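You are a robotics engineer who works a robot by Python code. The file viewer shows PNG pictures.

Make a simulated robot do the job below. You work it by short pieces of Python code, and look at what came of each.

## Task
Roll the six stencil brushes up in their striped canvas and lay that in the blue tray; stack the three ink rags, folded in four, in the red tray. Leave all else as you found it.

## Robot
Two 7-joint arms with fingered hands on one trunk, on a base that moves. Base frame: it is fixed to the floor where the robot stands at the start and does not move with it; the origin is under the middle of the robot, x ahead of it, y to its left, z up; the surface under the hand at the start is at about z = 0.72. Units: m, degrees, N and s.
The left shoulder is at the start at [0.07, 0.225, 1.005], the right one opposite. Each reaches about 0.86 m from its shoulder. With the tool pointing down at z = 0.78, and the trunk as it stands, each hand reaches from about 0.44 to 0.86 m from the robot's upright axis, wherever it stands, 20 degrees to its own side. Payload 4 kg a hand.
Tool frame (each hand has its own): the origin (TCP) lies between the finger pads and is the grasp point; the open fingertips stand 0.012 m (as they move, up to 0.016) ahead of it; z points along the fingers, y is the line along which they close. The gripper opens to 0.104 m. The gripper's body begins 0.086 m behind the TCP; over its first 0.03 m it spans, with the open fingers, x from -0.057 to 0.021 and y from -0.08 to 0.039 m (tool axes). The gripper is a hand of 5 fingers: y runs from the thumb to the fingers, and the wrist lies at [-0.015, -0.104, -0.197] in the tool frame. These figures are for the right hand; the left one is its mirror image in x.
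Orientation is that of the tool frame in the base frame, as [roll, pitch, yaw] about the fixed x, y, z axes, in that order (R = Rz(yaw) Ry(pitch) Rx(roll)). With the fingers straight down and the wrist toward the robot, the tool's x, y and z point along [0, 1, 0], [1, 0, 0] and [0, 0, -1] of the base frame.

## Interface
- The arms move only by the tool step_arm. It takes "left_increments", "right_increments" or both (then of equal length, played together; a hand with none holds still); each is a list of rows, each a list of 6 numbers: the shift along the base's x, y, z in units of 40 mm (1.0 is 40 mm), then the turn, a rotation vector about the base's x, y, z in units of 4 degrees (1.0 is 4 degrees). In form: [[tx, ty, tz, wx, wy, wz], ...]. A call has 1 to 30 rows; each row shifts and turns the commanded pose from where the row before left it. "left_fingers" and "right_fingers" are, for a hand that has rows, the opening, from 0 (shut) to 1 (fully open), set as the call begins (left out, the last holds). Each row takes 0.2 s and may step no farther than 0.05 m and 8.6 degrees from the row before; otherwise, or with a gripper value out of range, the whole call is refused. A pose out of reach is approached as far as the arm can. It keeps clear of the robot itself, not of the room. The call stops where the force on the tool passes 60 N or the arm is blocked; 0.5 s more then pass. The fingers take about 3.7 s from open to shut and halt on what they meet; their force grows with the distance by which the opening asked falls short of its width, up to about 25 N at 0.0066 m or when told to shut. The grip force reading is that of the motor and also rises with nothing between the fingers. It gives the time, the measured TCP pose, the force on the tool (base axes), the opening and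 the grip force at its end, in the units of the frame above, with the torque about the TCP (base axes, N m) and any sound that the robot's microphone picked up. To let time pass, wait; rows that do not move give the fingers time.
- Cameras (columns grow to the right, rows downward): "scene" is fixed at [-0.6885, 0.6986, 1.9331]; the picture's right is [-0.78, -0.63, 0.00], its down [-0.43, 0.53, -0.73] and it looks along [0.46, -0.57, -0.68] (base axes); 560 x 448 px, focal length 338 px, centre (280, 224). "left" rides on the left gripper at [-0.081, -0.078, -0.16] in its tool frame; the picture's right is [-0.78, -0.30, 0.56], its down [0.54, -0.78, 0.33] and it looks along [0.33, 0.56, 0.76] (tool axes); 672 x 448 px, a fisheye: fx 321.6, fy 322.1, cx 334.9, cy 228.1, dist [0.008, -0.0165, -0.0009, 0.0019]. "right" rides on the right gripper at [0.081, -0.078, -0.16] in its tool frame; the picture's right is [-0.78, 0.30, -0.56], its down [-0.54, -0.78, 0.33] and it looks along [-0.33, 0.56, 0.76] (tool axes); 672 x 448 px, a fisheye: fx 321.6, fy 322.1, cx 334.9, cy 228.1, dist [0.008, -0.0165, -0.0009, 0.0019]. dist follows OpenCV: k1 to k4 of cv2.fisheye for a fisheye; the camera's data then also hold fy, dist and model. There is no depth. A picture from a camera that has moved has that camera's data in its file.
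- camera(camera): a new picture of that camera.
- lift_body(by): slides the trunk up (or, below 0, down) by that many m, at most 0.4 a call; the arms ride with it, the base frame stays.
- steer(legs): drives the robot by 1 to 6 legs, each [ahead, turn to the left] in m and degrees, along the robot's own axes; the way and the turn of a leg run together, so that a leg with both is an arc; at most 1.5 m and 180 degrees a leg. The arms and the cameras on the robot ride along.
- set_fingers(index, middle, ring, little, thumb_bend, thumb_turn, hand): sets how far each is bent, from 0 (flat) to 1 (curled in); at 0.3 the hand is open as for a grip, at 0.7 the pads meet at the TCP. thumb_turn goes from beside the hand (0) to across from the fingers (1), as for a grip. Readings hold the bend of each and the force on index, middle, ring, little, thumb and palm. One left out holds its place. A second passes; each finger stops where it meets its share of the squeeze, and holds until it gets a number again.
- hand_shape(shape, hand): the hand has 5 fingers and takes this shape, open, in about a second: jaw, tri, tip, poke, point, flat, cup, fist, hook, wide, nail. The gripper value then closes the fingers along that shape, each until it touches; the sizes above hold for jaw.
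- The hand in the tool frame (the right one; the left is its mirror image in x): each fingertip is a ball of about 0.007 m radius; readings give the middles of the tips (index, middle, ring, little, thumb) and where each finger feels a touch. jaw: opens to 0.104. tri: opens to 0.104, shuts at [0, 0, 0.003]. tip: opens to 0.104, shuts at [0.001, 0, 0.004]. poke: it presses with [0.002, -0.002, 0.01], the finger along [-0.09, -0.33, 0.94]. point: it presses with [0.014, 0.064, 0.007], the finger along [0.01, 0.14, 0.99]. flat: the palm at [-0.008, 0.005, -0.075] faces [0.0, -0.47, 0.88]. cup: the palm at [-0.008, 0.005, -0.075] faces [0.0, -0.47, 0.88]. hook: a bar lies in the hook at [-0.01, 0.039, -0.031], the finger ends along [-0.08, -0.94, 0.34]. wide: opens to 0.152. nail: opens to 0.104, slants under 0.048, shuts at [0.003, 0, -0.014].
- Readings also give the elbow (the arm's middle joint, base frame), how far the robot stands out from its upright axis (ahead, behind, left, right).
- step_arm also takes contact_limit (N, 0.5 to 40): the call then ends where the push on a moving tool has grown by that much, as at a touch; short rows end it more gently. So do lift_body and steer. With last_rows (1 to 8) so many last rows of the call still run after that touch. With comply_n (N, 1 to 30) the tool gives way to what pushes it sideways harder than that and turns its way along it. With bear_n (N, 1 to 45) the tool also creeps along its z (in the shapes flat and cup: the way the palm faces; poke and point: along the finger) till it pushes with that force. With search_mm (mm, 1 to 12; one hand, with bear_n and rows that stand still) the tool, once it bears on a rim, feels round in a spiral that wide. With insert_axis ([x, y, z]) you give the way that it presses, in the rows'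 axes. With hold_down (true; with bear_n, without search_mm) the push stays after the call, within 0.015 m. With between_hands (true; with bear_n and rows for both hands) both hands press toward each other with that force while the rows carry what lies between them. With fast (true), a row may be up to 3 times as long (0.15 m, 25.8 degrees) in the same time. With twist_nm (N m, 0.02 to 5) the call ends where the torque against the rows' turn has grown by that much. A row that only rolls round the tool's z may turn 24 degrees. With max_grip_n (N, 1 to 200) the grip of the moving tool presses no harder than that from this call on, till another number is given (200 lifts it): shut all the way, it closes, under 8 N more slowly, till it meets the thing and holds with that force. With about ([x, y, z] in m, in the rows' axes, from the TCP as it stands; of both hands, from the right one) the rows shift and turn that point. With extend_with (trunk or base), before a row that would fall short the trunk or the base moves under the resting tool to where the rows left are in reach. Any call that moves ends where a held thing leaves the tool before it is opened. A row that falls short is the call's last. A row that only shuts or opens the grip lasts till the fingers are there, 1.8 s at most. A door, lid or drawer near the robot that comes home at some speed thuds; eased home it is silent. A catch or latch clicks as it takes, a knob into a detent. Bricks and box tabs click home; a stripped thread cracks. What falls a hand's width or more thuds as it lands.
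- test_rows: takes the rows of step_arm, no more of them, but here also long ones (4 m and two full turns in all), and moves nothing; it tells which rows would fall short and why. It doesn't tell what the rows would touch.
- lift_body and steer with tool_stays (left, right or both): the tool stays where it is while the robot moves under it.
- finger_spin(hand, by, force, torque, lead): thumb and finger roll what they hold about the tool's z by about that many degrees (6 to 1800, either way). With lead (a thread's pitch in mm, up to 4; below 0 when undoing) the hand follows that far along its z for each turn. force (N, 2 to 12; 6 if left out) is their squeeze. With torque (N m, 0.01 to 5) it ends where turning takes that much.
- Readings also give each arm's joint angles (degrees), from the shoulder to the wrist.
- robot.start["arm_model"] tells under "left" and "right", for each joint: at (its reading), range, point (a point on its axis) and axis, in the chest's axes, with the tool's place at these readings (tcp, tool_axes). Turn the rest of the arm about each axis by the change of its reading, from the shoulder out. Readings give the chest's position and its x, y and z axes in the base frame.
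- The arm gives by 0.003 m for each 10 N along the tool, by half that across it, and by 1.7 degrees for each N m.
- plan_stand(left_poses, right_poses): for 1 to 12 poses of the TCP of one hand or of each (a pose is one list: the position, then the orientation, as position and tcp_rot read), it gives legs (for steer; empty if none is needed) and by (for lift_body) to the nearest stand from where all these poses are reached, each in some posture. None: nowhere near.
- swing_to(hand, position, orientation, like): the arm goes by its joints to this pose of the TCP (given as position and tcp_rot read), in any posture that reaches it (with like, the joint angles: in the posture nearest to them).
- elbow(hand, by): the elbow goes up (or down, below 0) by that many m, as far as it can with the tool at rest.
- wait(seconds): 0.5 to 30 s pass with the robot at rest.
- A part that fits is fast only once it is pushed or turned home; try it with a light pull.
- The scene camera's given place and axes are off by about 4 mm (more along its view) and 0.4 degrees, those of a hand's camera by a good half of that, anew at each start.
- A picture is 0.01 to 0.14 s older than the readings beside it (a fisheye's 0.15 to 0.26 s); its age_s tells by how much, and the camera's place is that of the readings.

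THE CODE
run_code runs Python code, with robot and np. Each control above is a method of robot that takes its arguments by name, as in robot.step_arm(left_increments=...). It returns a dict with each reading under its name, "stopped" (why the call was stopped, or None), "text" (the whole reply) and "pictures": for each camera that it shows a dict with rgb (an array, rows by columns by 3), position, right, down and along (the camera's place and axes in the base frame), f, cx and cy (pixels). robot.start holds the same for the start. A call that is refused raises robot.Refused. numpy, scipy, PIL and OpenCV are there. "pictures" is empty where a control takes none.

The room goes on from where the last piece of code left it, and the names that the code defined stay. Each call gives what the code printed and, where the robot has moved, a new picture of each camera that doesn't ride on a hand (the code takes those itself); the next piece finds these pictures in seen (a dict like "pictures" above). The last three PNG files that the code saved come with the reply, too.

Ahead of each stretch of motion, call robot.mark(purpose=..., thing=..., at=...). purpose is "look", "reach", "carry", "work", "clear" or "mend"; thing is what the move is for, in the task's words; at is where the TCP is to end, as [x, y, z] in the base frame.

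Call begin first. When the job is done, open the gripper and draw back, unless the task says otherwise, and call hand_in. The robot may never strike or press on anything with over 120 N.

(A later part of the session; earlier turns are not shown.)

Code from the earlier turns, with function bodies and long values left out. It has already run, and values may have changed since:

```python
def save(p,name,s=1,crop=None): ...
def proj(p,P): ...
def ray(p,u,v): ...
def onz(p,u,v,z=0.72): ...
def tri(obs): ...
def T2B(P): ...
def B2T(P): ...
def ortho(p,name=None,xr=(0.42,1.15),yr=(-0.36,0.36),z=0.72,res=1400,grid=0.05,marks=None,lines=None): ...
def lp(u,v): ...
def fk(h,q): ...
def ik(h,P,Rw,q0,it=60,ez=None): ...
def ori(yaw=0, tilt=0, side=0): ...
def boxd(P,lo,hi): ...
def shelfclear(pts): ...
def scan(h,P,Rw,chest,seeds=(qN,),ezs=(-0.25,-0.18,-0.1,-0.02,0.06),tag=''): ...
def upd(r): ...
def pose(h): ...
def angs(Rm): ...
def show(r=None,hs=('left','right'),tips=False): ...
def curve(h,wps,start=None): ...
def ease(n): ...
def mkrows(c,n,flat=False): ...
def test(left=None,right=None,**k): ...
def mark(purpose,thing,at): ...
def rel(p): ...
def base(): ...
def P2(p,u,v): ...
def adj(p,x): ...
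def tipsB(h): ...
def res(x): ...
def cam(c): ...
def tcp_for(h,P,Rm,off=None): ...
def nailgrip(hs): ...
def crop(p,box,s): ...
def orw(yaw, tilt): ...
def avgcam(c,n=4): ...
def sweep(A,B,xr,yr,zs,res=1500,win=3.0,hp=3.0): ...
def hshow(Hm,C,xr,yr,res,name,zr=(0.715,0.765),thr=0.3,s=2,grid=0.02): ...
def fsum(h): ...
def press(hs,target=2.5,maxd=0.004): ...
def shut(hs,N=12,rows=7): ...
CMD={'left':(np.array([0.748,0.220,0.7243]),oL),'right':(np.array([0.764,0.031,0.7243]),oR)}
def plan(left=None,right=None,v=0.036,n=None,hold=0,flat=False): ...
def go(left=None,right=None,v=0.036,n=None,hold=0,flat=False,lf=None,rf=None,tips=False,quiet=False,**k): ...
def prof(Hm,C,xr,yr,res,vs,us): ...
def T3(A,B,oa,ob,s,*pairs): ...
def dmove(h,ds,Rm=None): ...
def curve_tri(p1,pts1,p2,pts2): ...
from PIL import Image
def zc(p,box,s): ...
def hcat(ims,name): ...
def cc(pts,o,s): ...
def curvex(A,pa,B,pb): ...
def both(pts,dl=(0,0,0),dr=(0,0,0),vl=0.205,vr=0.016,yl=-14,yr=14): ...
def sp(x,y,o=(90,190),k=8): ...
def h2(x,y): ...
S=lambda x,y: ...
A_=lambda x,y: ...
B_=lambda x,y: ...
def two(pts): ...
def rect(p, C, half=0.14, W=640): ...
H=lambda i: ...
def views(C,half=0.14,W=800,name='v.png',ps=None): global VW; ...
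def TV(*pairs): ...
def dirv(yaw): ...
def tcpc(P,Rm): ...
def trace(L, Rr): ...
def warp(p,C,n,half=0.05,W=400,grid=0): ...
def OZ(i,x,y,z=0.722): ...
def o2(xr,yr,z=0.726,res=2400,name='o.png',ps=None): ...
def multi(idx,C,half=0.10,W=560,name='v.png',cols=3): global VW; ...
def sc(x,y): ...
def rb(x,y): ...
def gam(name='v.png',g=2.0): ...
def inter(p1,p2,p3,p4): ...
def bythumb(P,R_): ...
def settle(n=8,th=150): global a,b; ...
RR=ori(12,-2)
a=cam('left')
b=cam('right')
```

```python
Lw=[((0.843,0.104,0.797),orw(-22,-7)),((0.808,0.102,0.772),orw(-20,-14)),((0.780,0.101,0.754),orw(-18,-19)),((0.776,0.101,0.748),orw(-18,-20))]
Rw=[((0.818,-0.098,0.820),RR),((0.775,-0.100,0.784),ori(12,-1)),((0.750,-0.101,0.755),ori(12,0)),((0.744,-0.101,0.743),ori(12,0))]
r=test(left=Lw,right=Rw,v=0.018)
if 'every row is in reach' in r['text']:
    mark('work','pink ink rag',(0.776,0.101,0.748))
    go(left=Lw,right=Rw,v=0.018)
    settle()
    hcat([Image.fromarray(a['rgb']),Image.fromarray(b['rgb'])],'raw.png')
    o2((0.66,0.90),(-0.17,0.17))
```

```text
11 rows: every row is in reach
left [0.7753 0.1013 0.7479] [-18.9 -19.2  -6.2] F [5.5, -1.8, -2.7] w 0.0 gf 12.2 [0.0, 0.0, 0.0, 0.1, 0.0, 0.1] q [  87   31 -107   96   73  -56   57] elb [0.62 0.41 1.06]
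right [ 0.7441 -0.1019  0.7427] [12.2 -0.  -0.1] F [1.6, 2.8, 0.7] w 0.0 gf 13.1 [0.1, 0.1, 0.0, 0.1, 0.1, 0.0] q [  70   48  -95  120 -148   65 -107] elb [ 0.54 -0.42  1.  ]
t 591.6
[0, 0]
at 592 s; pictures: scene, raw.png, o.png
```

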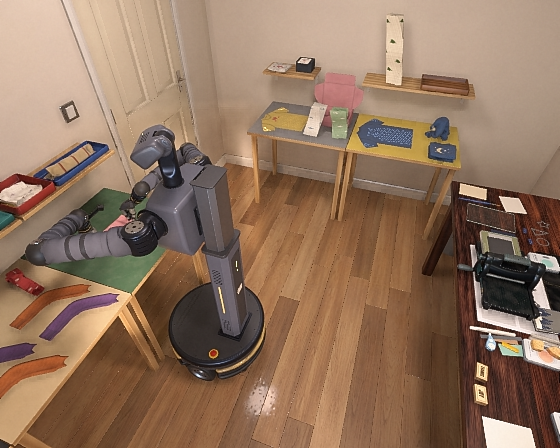

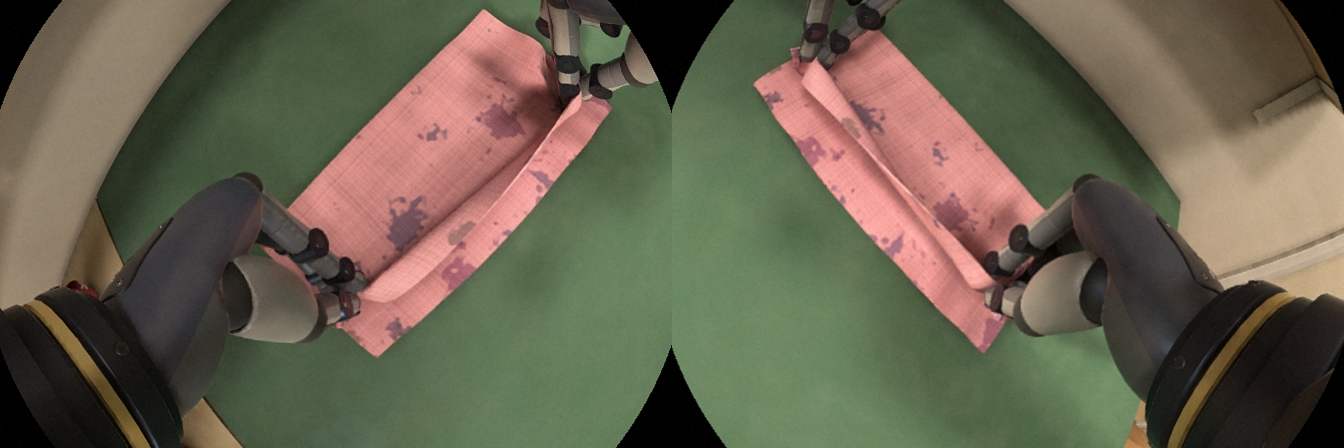

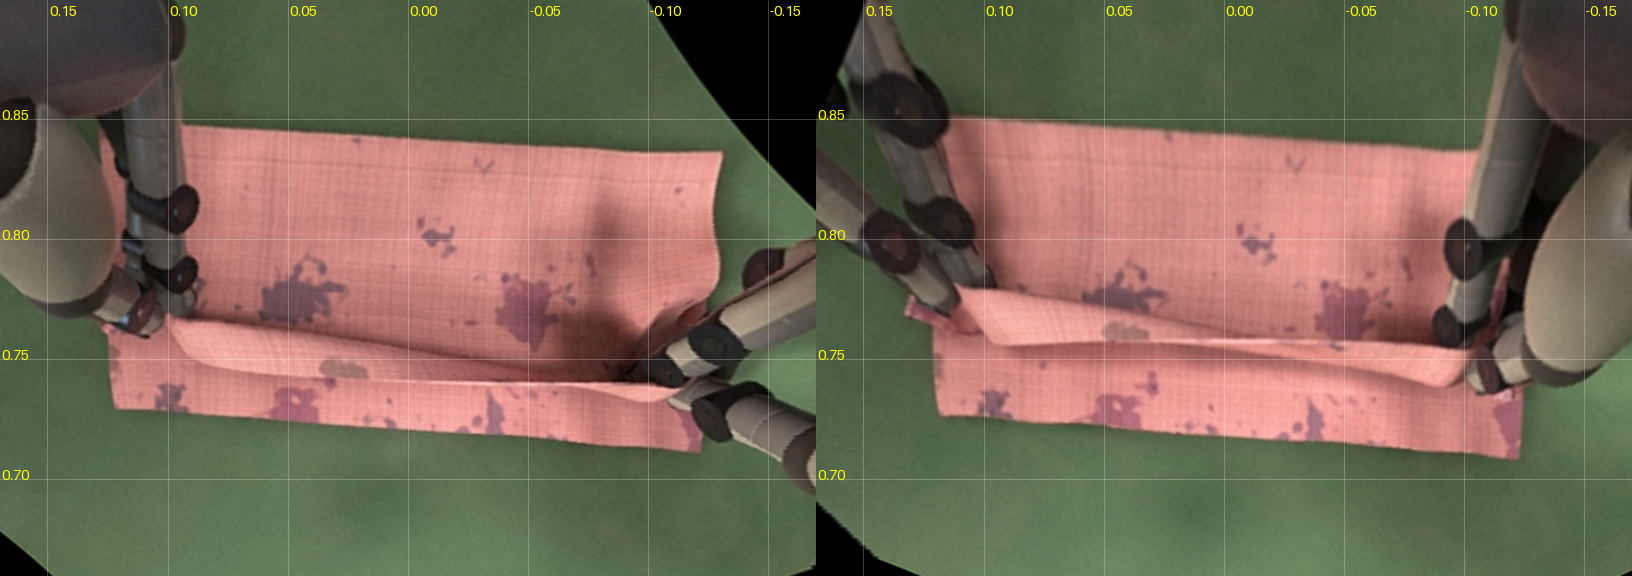

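```python
views(np.array([0.765,0.095,0.735]),half=0.06,W=800,name='v.png')
VW1=VW
views(np.array([0.745,-0.095,0.735]),half=0.06,W=800,name='v2.png')
VW2=VW
```

```text
at 592 s; pictures: v.png, v2.png
```

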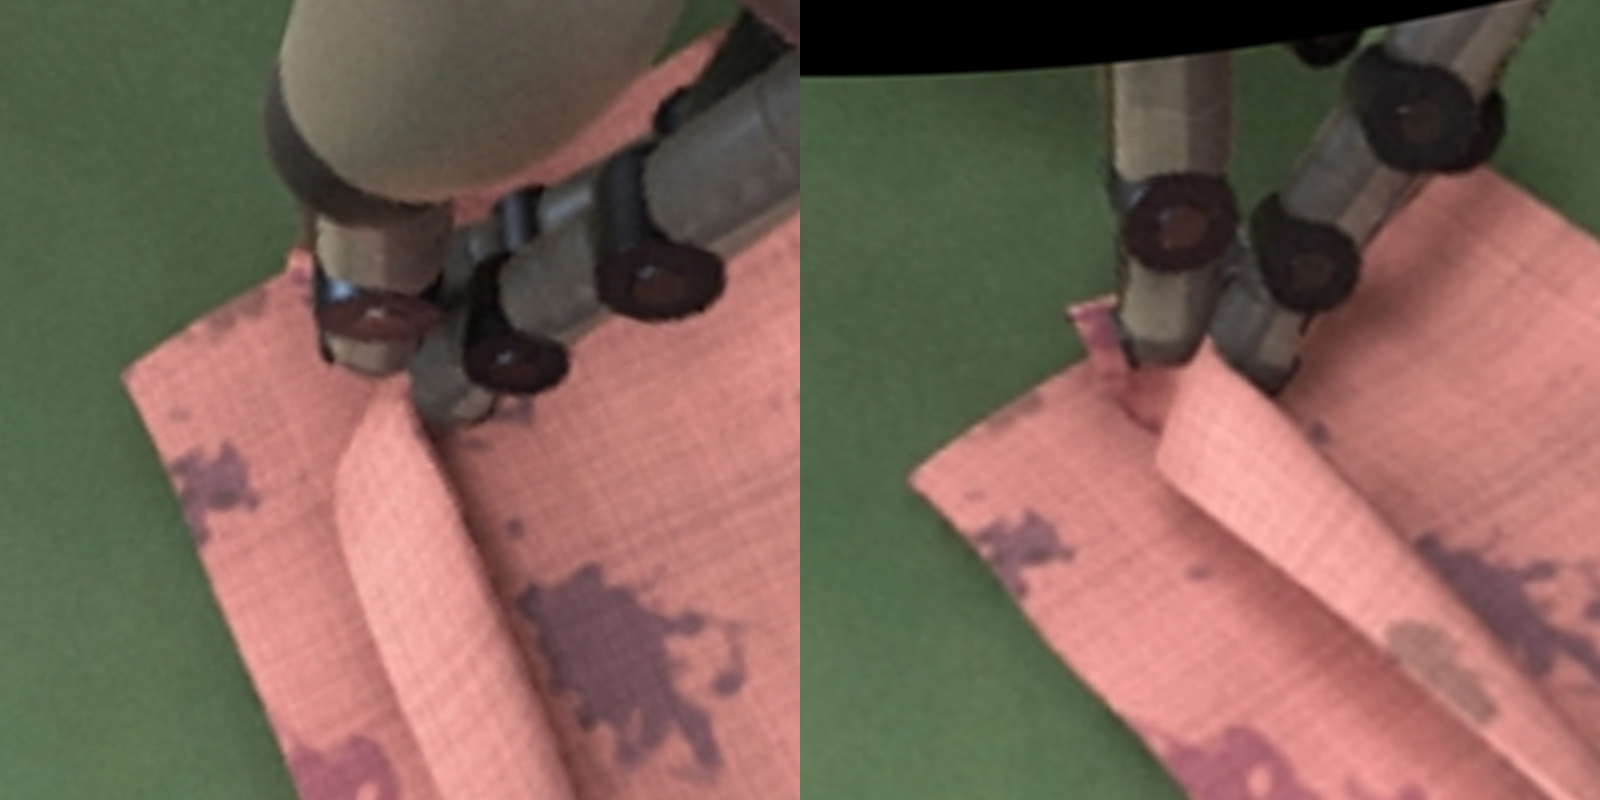

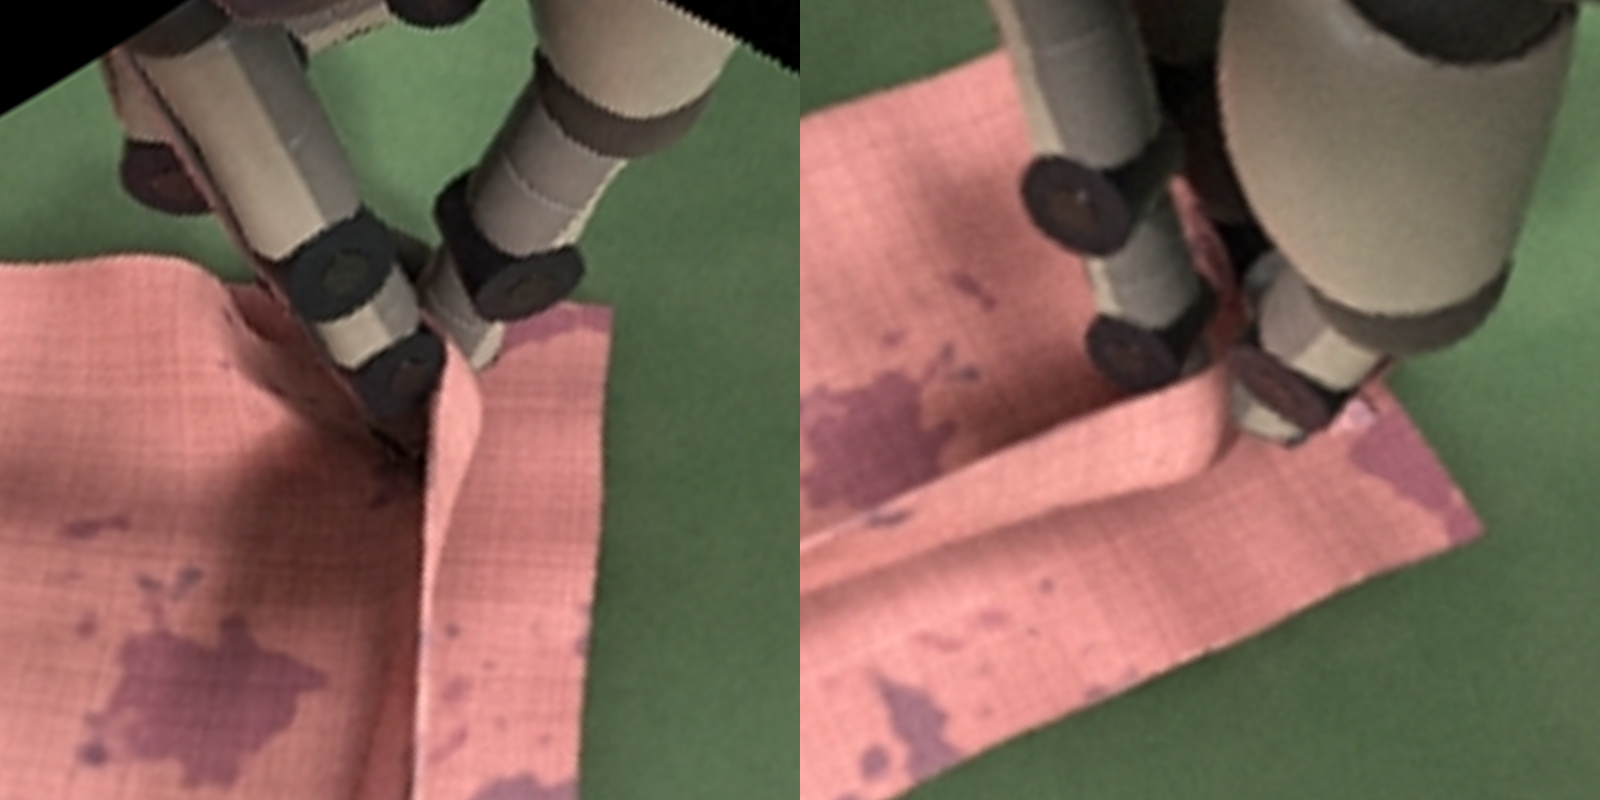

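```python
VW=VW2
TV(('spot',428,632,886,518),('bulge',478,410,1205,468),('top',432,400,1205,372))
VW=VW1
TV(('hemL',338,480,1158,462),('ridge',402,385,1207,345),('corner',292,258,1072,310))
views(np.array([0.75,0.0,0.735]),half=0.13,W=800,name='v3.png')
```

```text
spot [ 0.7393 -0.0457  0.7539] [0.  0.5]
bulge [ 0.7328 -0.0891  0.7397] [0.  1.5]
top [ 0.7416 -0.0925  0.7433] [ 0.3 -4.7]
hemL [0.7511 0.0882 0.7365] [ 0.  -0.1]
ridge [0.7648 0.0935 0.7472] [ 0.  -0.4]
corner [0.7613 0.1215 0.7376] [ 0.1 -0.6]
at 592 s; pictures: v3.png
```

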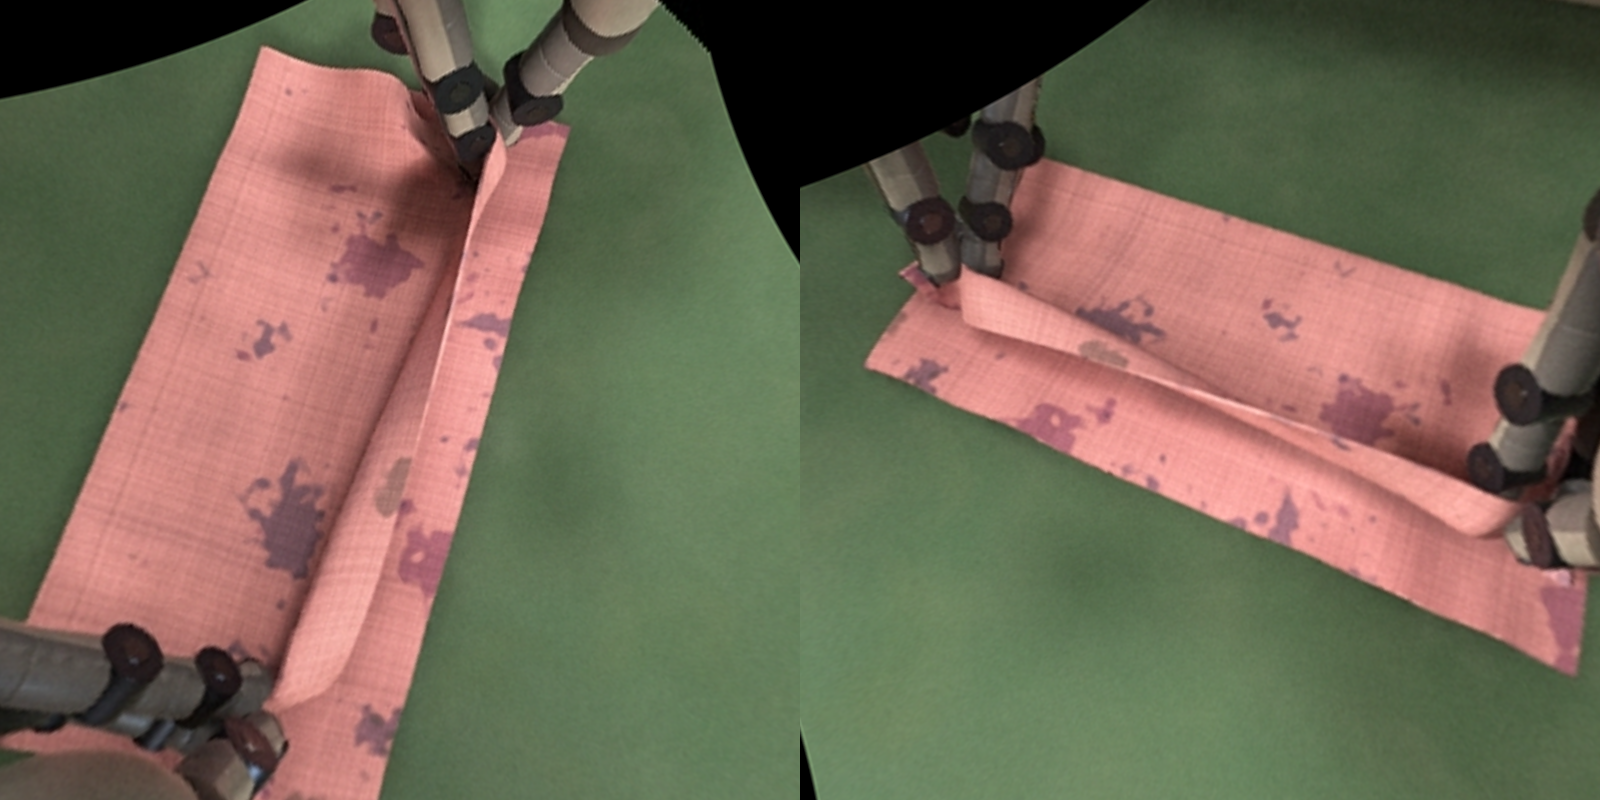

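```python
L1=[((0.765,0.102,0.751),orw(-18,-18))];R1=[((0.730,-0.102,0.746),ori(12,0))]
L2=[((0.752,0.107,0.775),orw(-20,-10)),((0.752,0.115,0.812),ori(-26,0))]
R2=[((0.716,-0.112,0.772),ori(12,-1)),((0.712,-0.14,0.83),ori(12,-3))]
r=test(left=L1+L2,right=R1+R2,v=0.02)
if 'every row is in reach' in r['text']:
    mark('clear','pink ink rag',(0.752,0.115,0.812))
    go(left=L1,right=R1,n=6,lf=0.42,rf=0.35)
    go(left=L2,right=R2,v=0.02)
    settle()
    hcat([Image.fromarray(a['rgb']),Image.fromarray(b['rgb'])],'raw.png')
    o2((0.66,0.90),(-0.17,0.17))
```

```text
8 rows: every row is in reach
left [0.765  0.1021 0.7504] [-18.7 -17.1  -5.9] F [4.3, 0.8, -4.3] w 0.0433 gf 0.1 [0.0, 0.1, 0.0, 0.0, 0.0, 0.0] q [  87   32 -108  101   69  -56   61] elb [0.62 0.42 1.07]
right [ 0.7294 -0.1027  0.7458] [12.2 -0.  -0.1] F [1.7, 0.1, -0.7] w 0.0357 gf 0.1 [0.0, 0.0, 0.0, 0.0, 0.0, 0.0] q [  69   50  -95  123 -149   67 -106] elb [ 0.54 -0.43  1.  ]
t 593.1
left [0.7515 0.1149 0.8117] [-25.8  -0.2  -0.1] F [4.5, -1.2, -4.3] w 0.0433 gf 0.0 [0.0, 0.0, 0.0, 0.0, 0.0, 0.1] q [  93   42 -108  120   49  -56   68] elb [0.59 0.46 1.09]
right [ 0.7118 -0.1399  0.8304] [11.6 -2.7  0.1] F [0.4, -0.1, -0.2] w 0.0357 gf 0.1 [0.0, 0.1, 0.0, 0.1, 0.0, 0.0] q [  79   59  -89  131 -131   72 -114] elb [ 0.51 -0.46  1.05]
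t 595.0
[0, 0]
at 595 s; pictures: scene, raw.png, o.png
```

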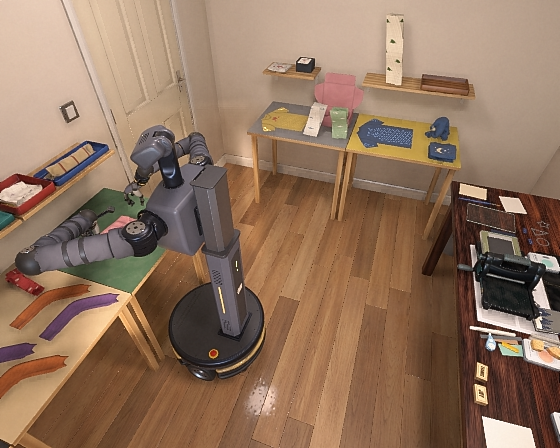

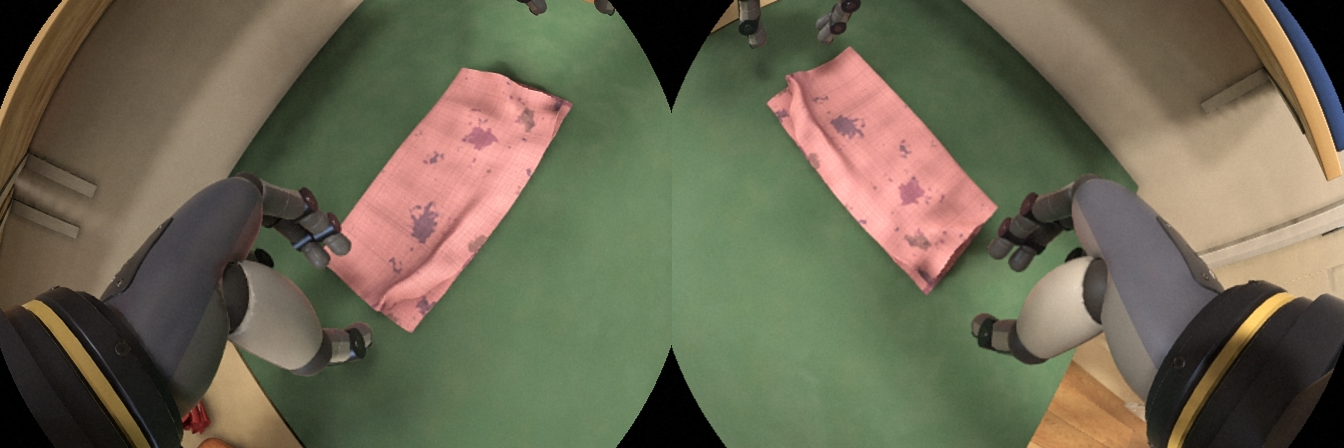

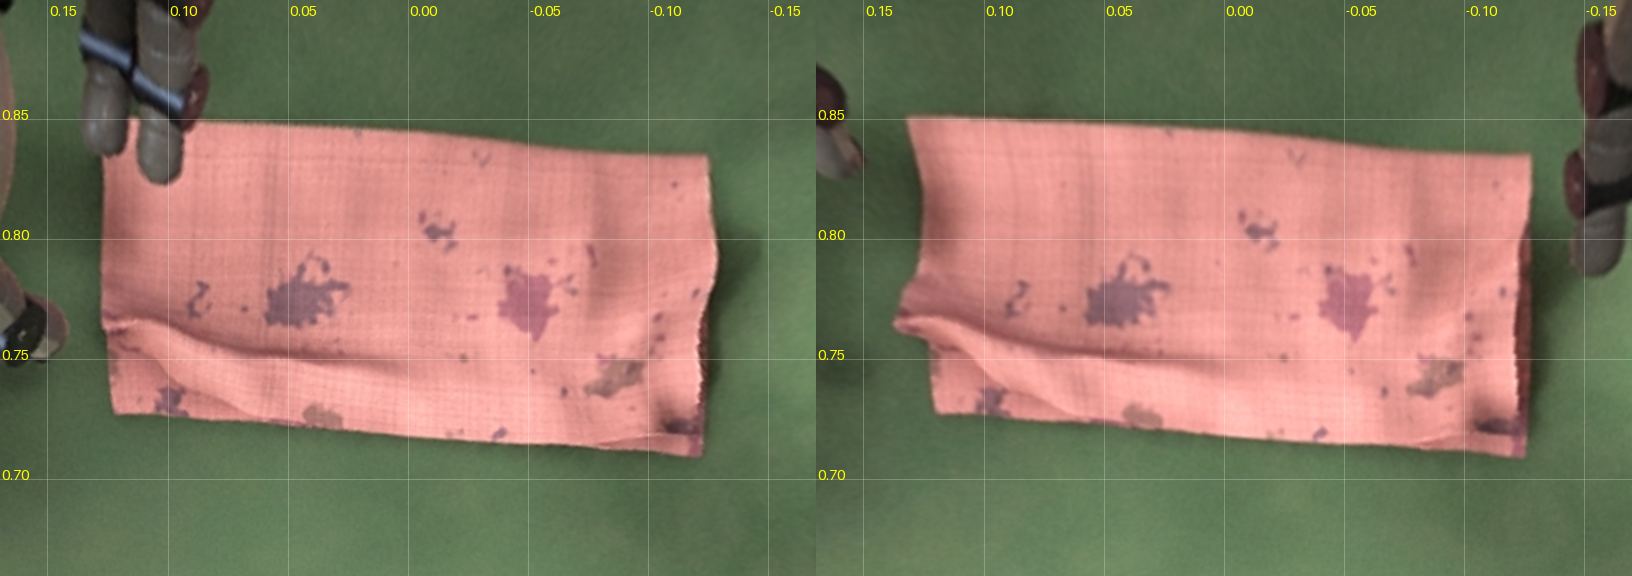

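```python
a=avgcam('left');b=avgcam('right')
views(np.array([0.76,0.10,0.73]),half=0.055,W=800,name='v.png');VW1=VW
views(np.array([0.76,-0.105,0.73]),half=0.065,W=800,name='v2.png');VW2=VW
```

```text
at 595 s; pictures: v.png, v2.png
```

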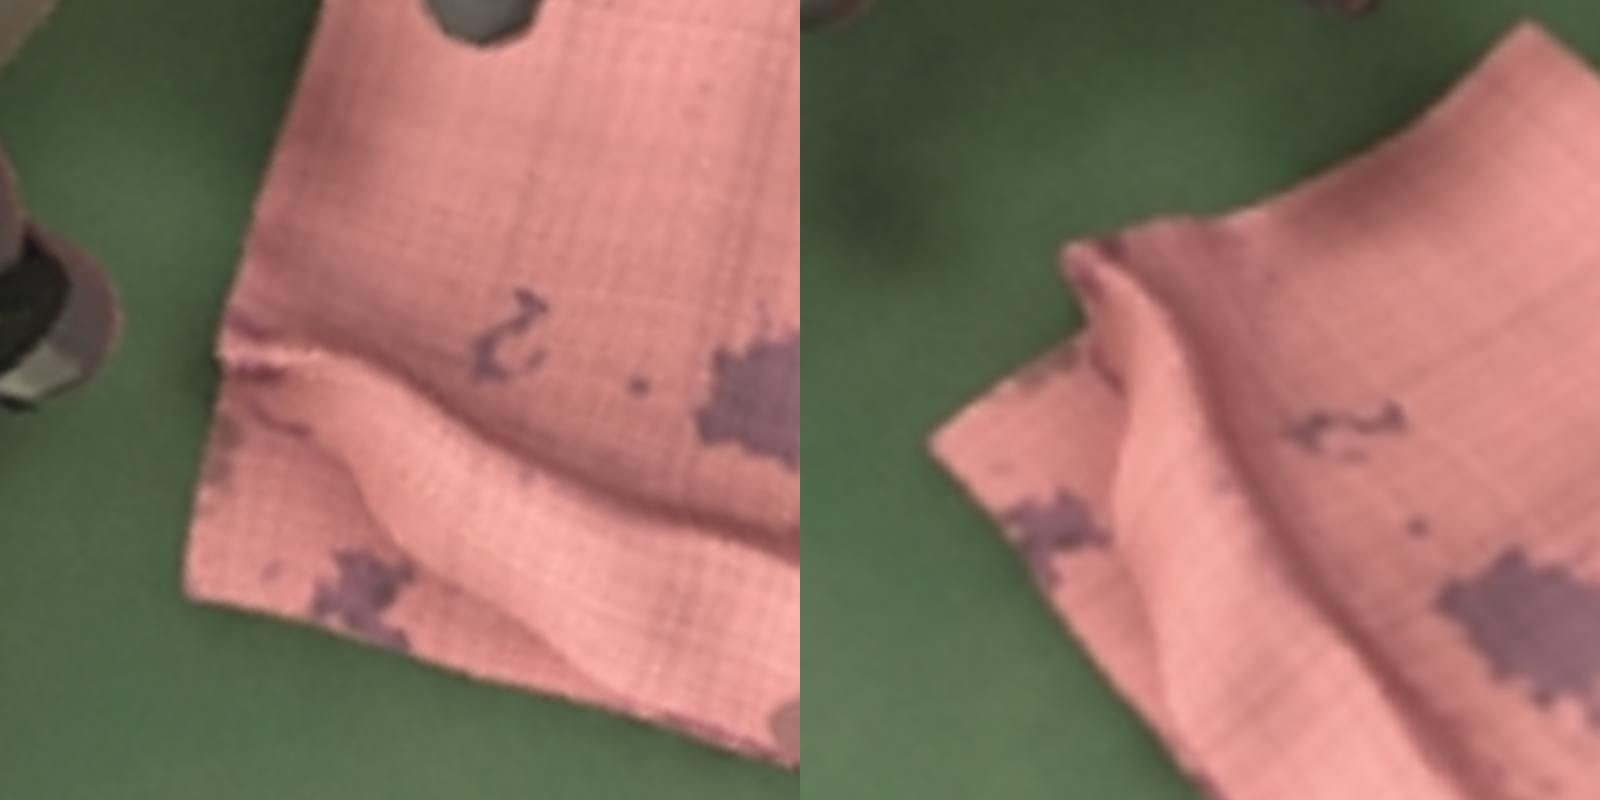

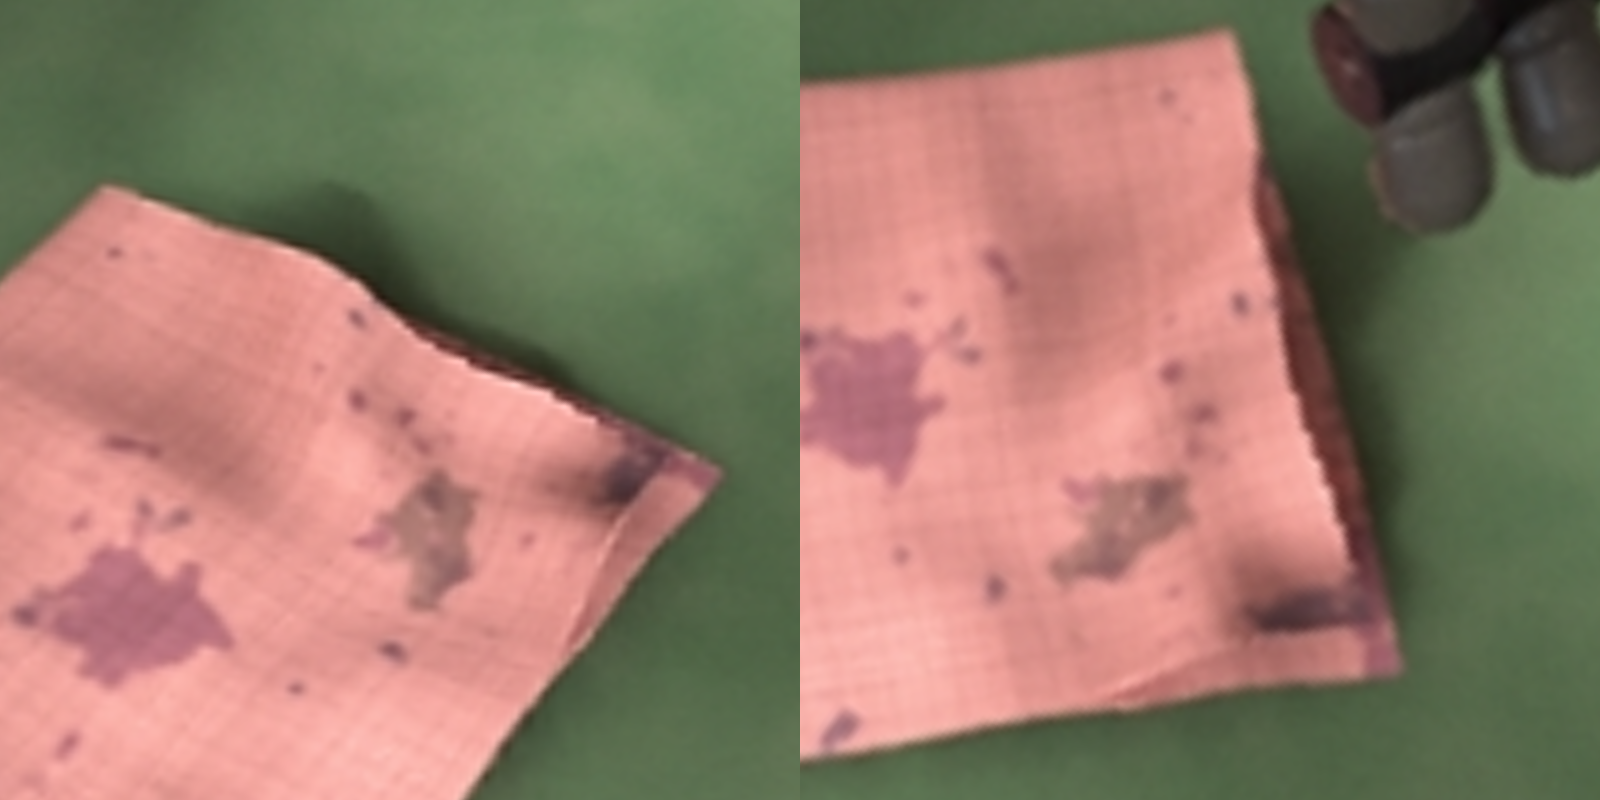

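```python
VW=VW1
TV(('ridge',220,350,1063,250),('stain',258,370,1088,285),('low',288,428,1108,372),('NL',187,597,930,442),('hem',405,555,1118,540),('r2',350,352,1150,295))
VW=VW2
TV(('FR',103,186,1232,30),('NR',722,472,1402,675),('TR',665,460,1378,615),('bump',330,260,1255,180))
views(np.array([0.783,0.0,0.725]),half=0.14,W=800,name='v3.png')
```

```text
ridge [0.7546 0.1229 0.7446] [0.5 0.3]
stain [0.7548 0.118  0.7414] [0.1 0.1]
low [0.7547 0.1146 0.7257] [-0.3 -0.3]
NL [0.7293 0.1226 0.7214] [-0.4 -0.5]
hem [0.7424 0.0953 0.7174] [0.2 0.1]
r2 [0.7562 0.1056 0.7493] [0.1 0. ]
FR [ 0.8402 -0.1293  0.7195] [ 0. -0.]
NR [ 0.7109 -0.1264  0.7203] [0.3 0.2]
TR [ 0.7213 -0.1256  0.7184] [-0.3 -0.3]
bump [ 0.7874 -0.121   0.7395] [-4.1 -3.3]
at 595 s; pictures: v3.png
```

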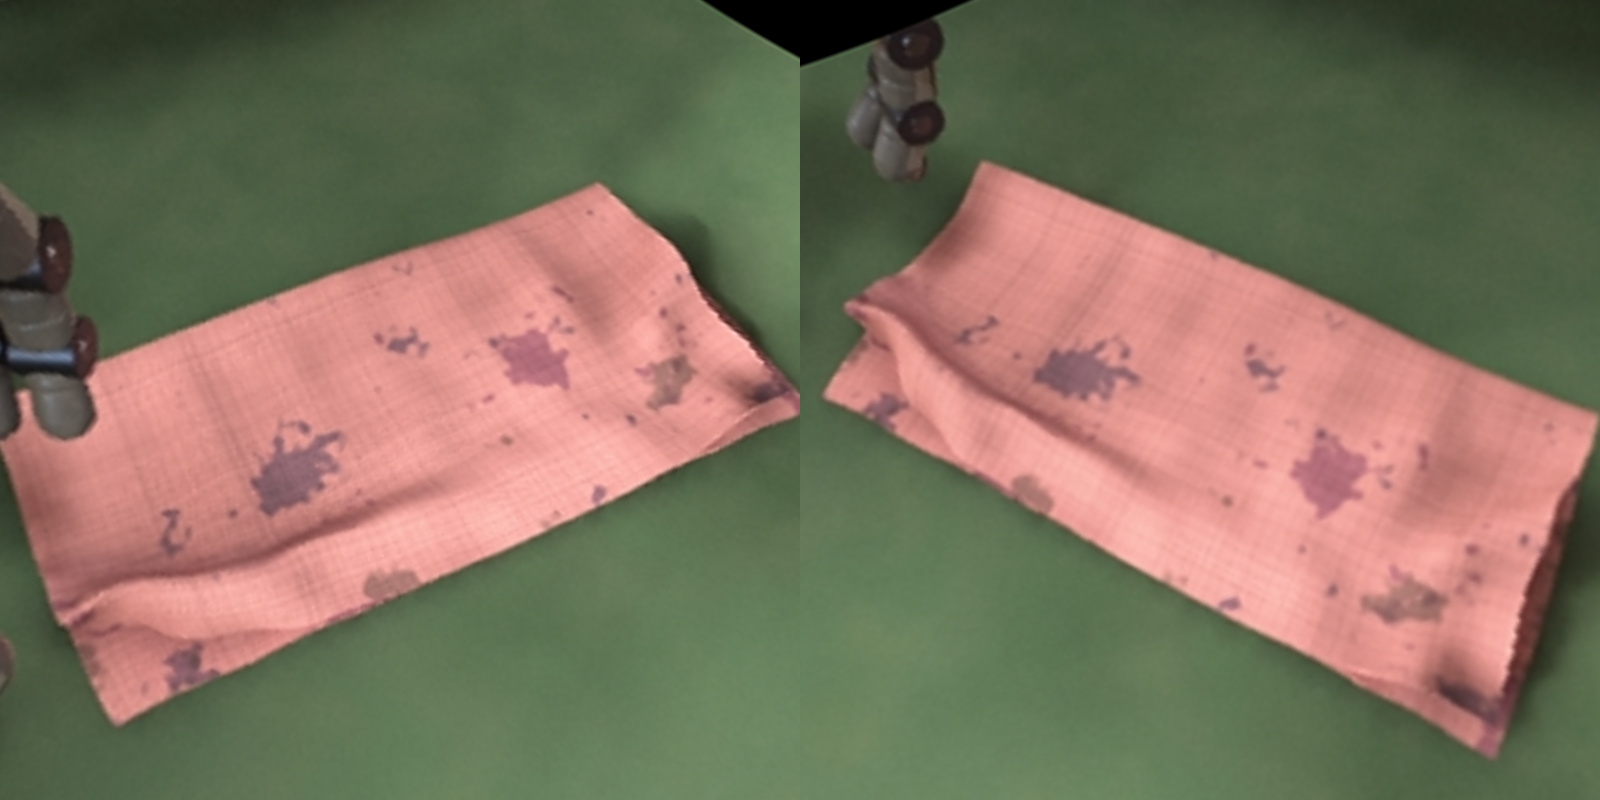

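```python
RM=ori(-92.5,-1.5)
u0,v0=0.7825,0.003
Lw=[((u0-0.005,v0+0.035,0.797),ori(-68,-1)),((u0,v0,0.765),RM),((u0,v0,0.742),RM)]
r=test(left=Lw+[((u0,v0,0.728),RM)],v=0.03)
if 'every row is in reach' in r['text']:
    mark('reach','pink ink rag',(u0,v0,0.728))
    go(left=Lw,v=0.03)
    go(left=[((u0,v0,0.728),RM)],n=3,tips=True)
    settle()
    hcat([Image.fromarray(a['rgb']),Image.fromarray(b['rgb'])],'raw.png')
    o2((0.66,0.90),(-0.17,0.17))
```

```text
15 rows: every row is in reach
left [0.7822 0.0027 0.7414] [-93.1  -1.3  -0. ] F [2.8, 0.2, 1.7] w 0.0433 gf 0.1 [0.0, 0.0, 0.0, 0.1, 0.0, 0.1] q [  81   20 -102   79  110  -45  -46] elb [0.64 0.35 1.03]
t 598.2
left [0.7831 0.0016 0.7331] [-92.3  -1.3   0.1] F [-1.9, 1.6, 9.4] w 0.0432 gf 0.0 [0.1, 0.0, 0.0, 0.1, 0.0, 0.0] q [  80   20 -102   78  109  -45  -45] elb [0.64 0.35 1.02]
   tips [[-0.0095, 0.0277, 0.0043], [0.0093, 0.0282, 0.004], [0.0245, -0.0065, -0.0559], [0.0372, -0.0086, -0.0622], [-0.0005, -0.0311, 0.0034]] [0.54, 0.54, 0.95, 0.96, 0.53, 1.0]
t 599.2
[0, 0]
at 599 s; pictures: scene, raw.png, o.png
```

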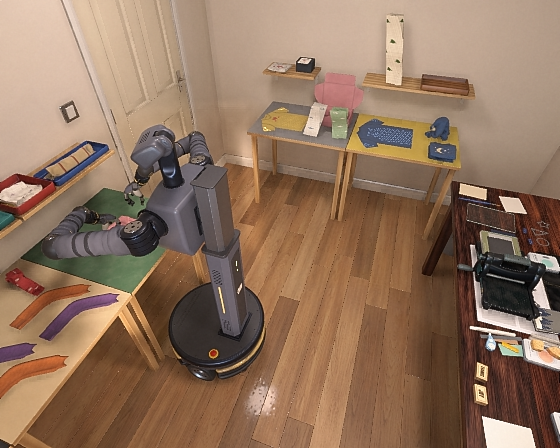

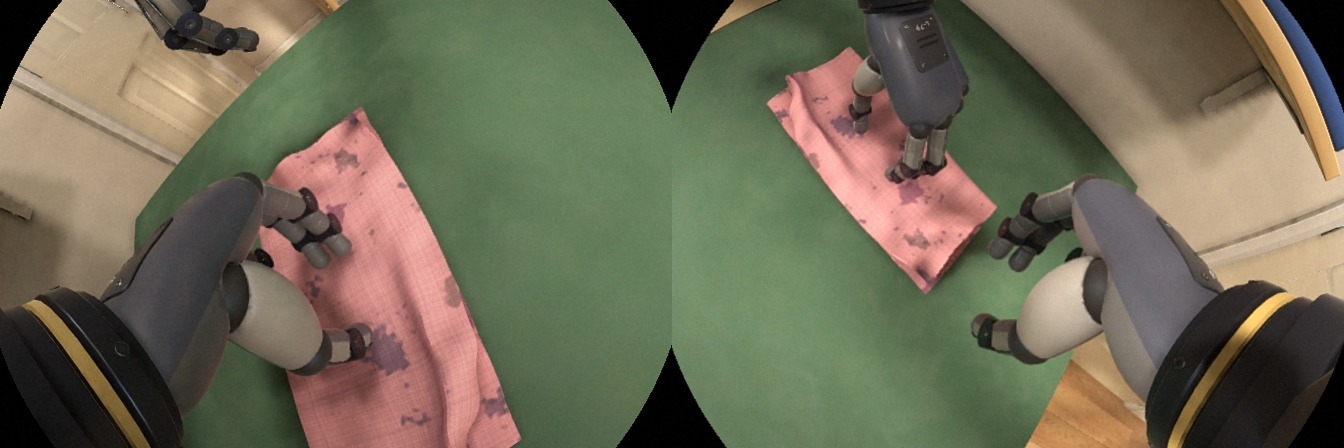

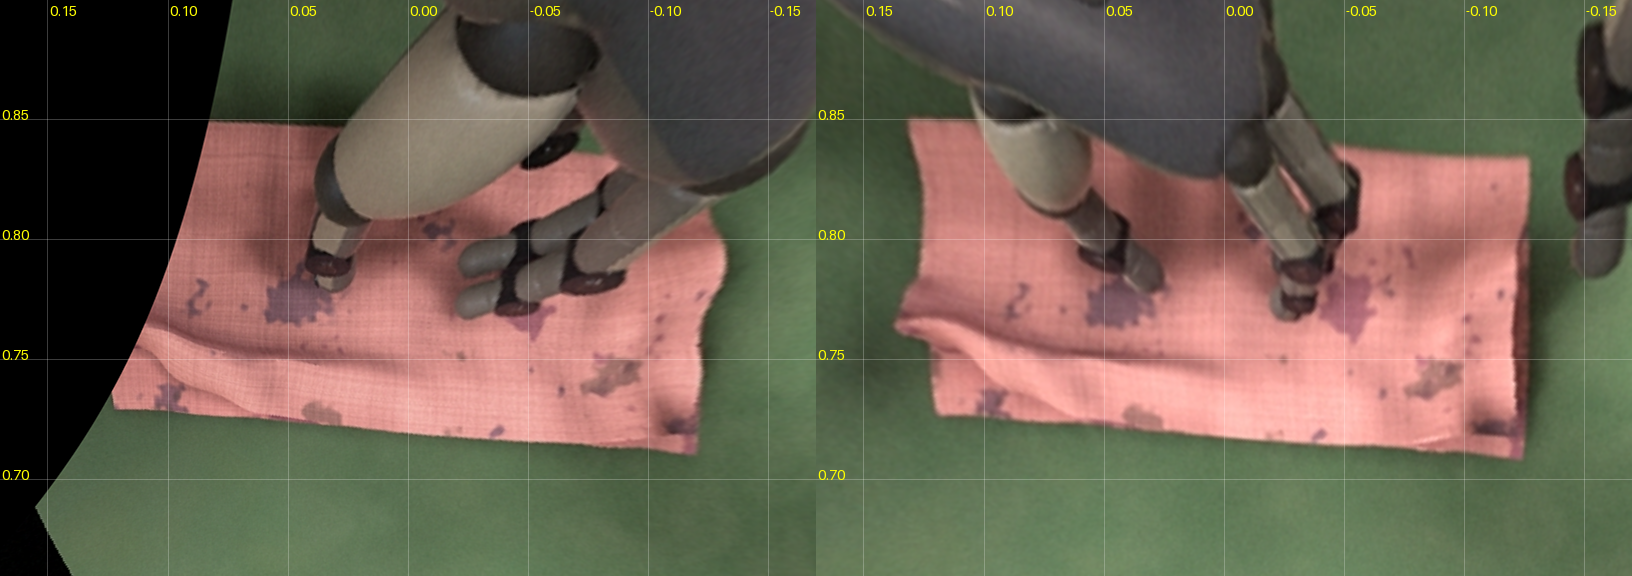

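```python
mark('work','pink ink rag',(u0,v0,0.732))
shut(['left'],12,9);CMD.pop('left',None)
settle()
hcat([Image.fromarray(a['rgb']),Image.fromarray(b['rgb'])],'raw.png')
views(np.array([0.783,0.0,0.735]),half=0.12,W=800,name='v3.png')
```

```text
left [0.7835 0.0017 0.733 ] [-92.2  -1.5   0.3] F [2.0, -1.9, 8.8] w 0.0 gf 11.9 [0.0, 0.1, 0.0, 0.0, 0.0, 0.0] q [  80   20 -102   78  109  -44  -45] elb [0.64 0.35 1.02]
   tips [[-0.0107, 0.0004, 0.0043], [0.0078, 0.0043, 0.0039], [0.0252, -0.0074, -0.0582], [0.036, -0.0077, -0.064], [0.0014, -0.0093, 0.0042]] [0.7, 0.71, 0.97, 0.98, 0.7, 1.0]
t 601.5
[123, 0]
at 602 s; pictures: scene, raw.png, v3.png
```

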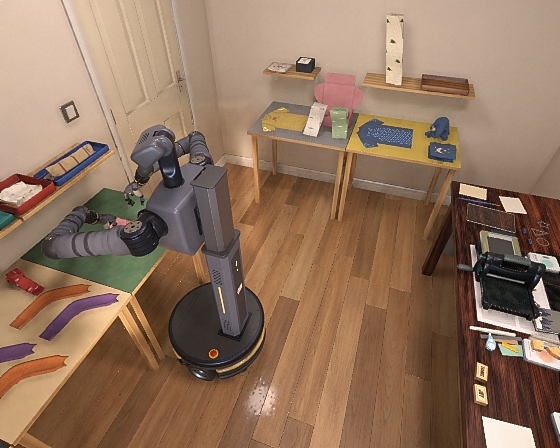

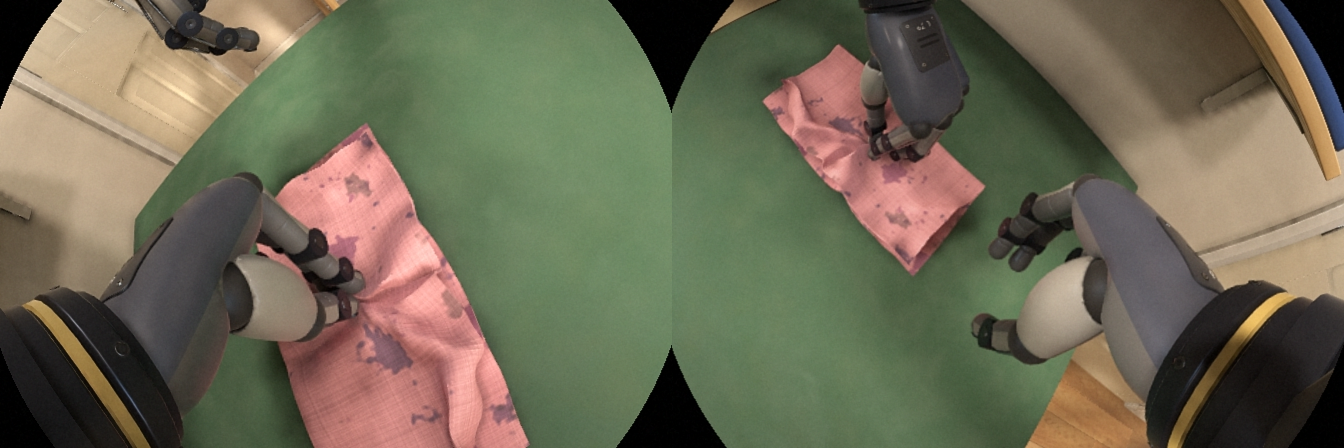

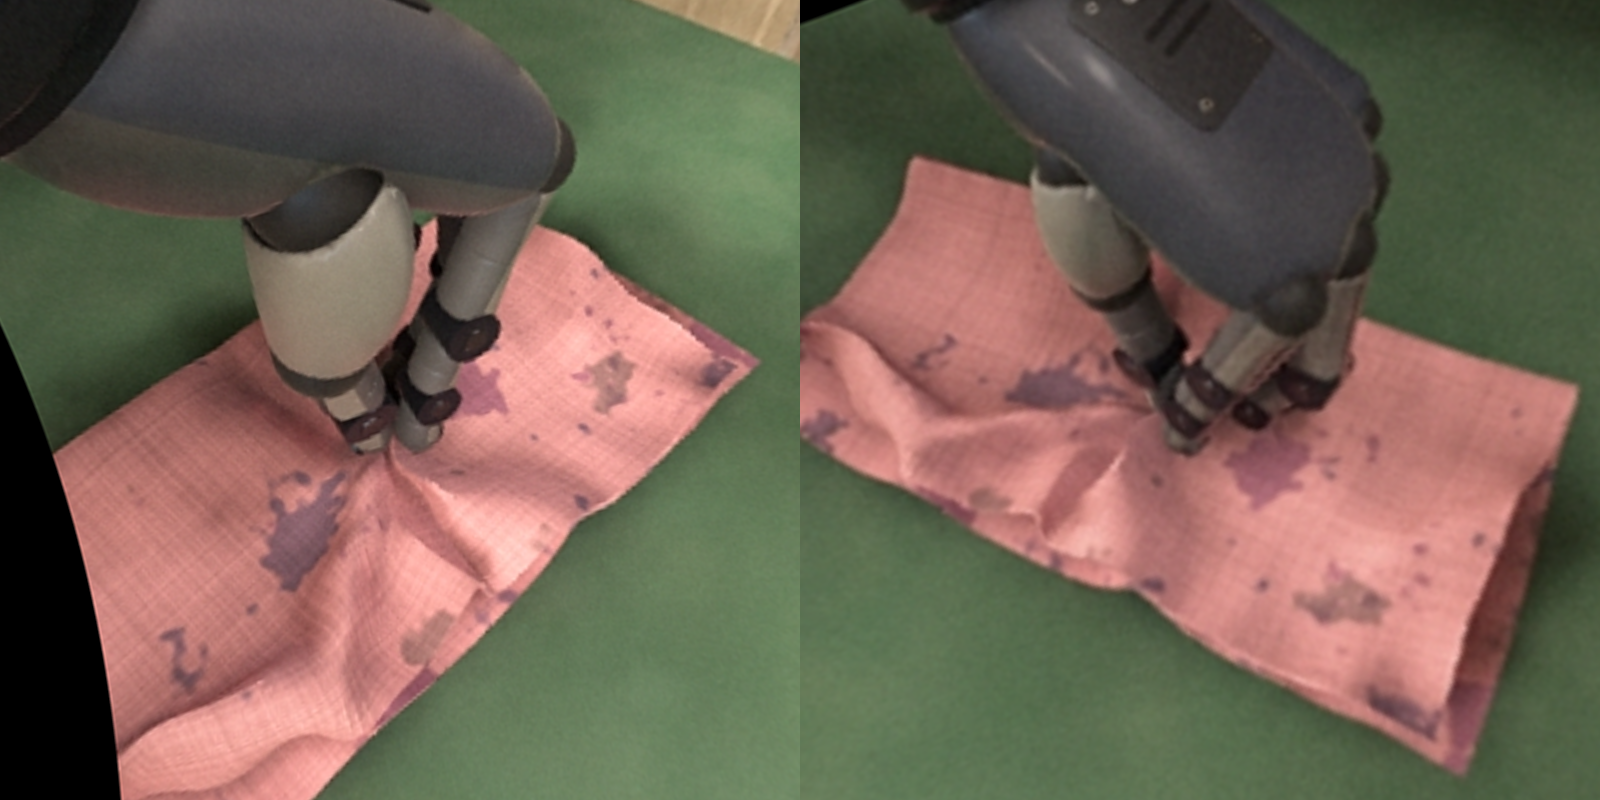

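```python
mark('work','pink ink rag',(u0,v0,0.88))
go(left=[((0.7835,0.002,0.785),RM)],v=0.009)
settle()
hcat([Image.fromarray(a['rgb']),Image.fromarray(b['rgb'])],'raw.png')
views(np.array([0.783,0.0,0.745]),half=0.12,W=800,name='v3.png')
```

```text
left [0.7829 0.003  0.7805] [-92.6  -1.6  -0.3] F [1.6, -0.8, -1.8] w 0.0 gf 12.2 [0.0, 0.1, 0.0, 0.0, 0.0, 0.1] q [  84   21 -100   82  110  -48  -42] elb [0.64 0.36 1.05]
t 603.9
[0, 0]
at 604 s; pictures: scene, raw.png, v3.png
```

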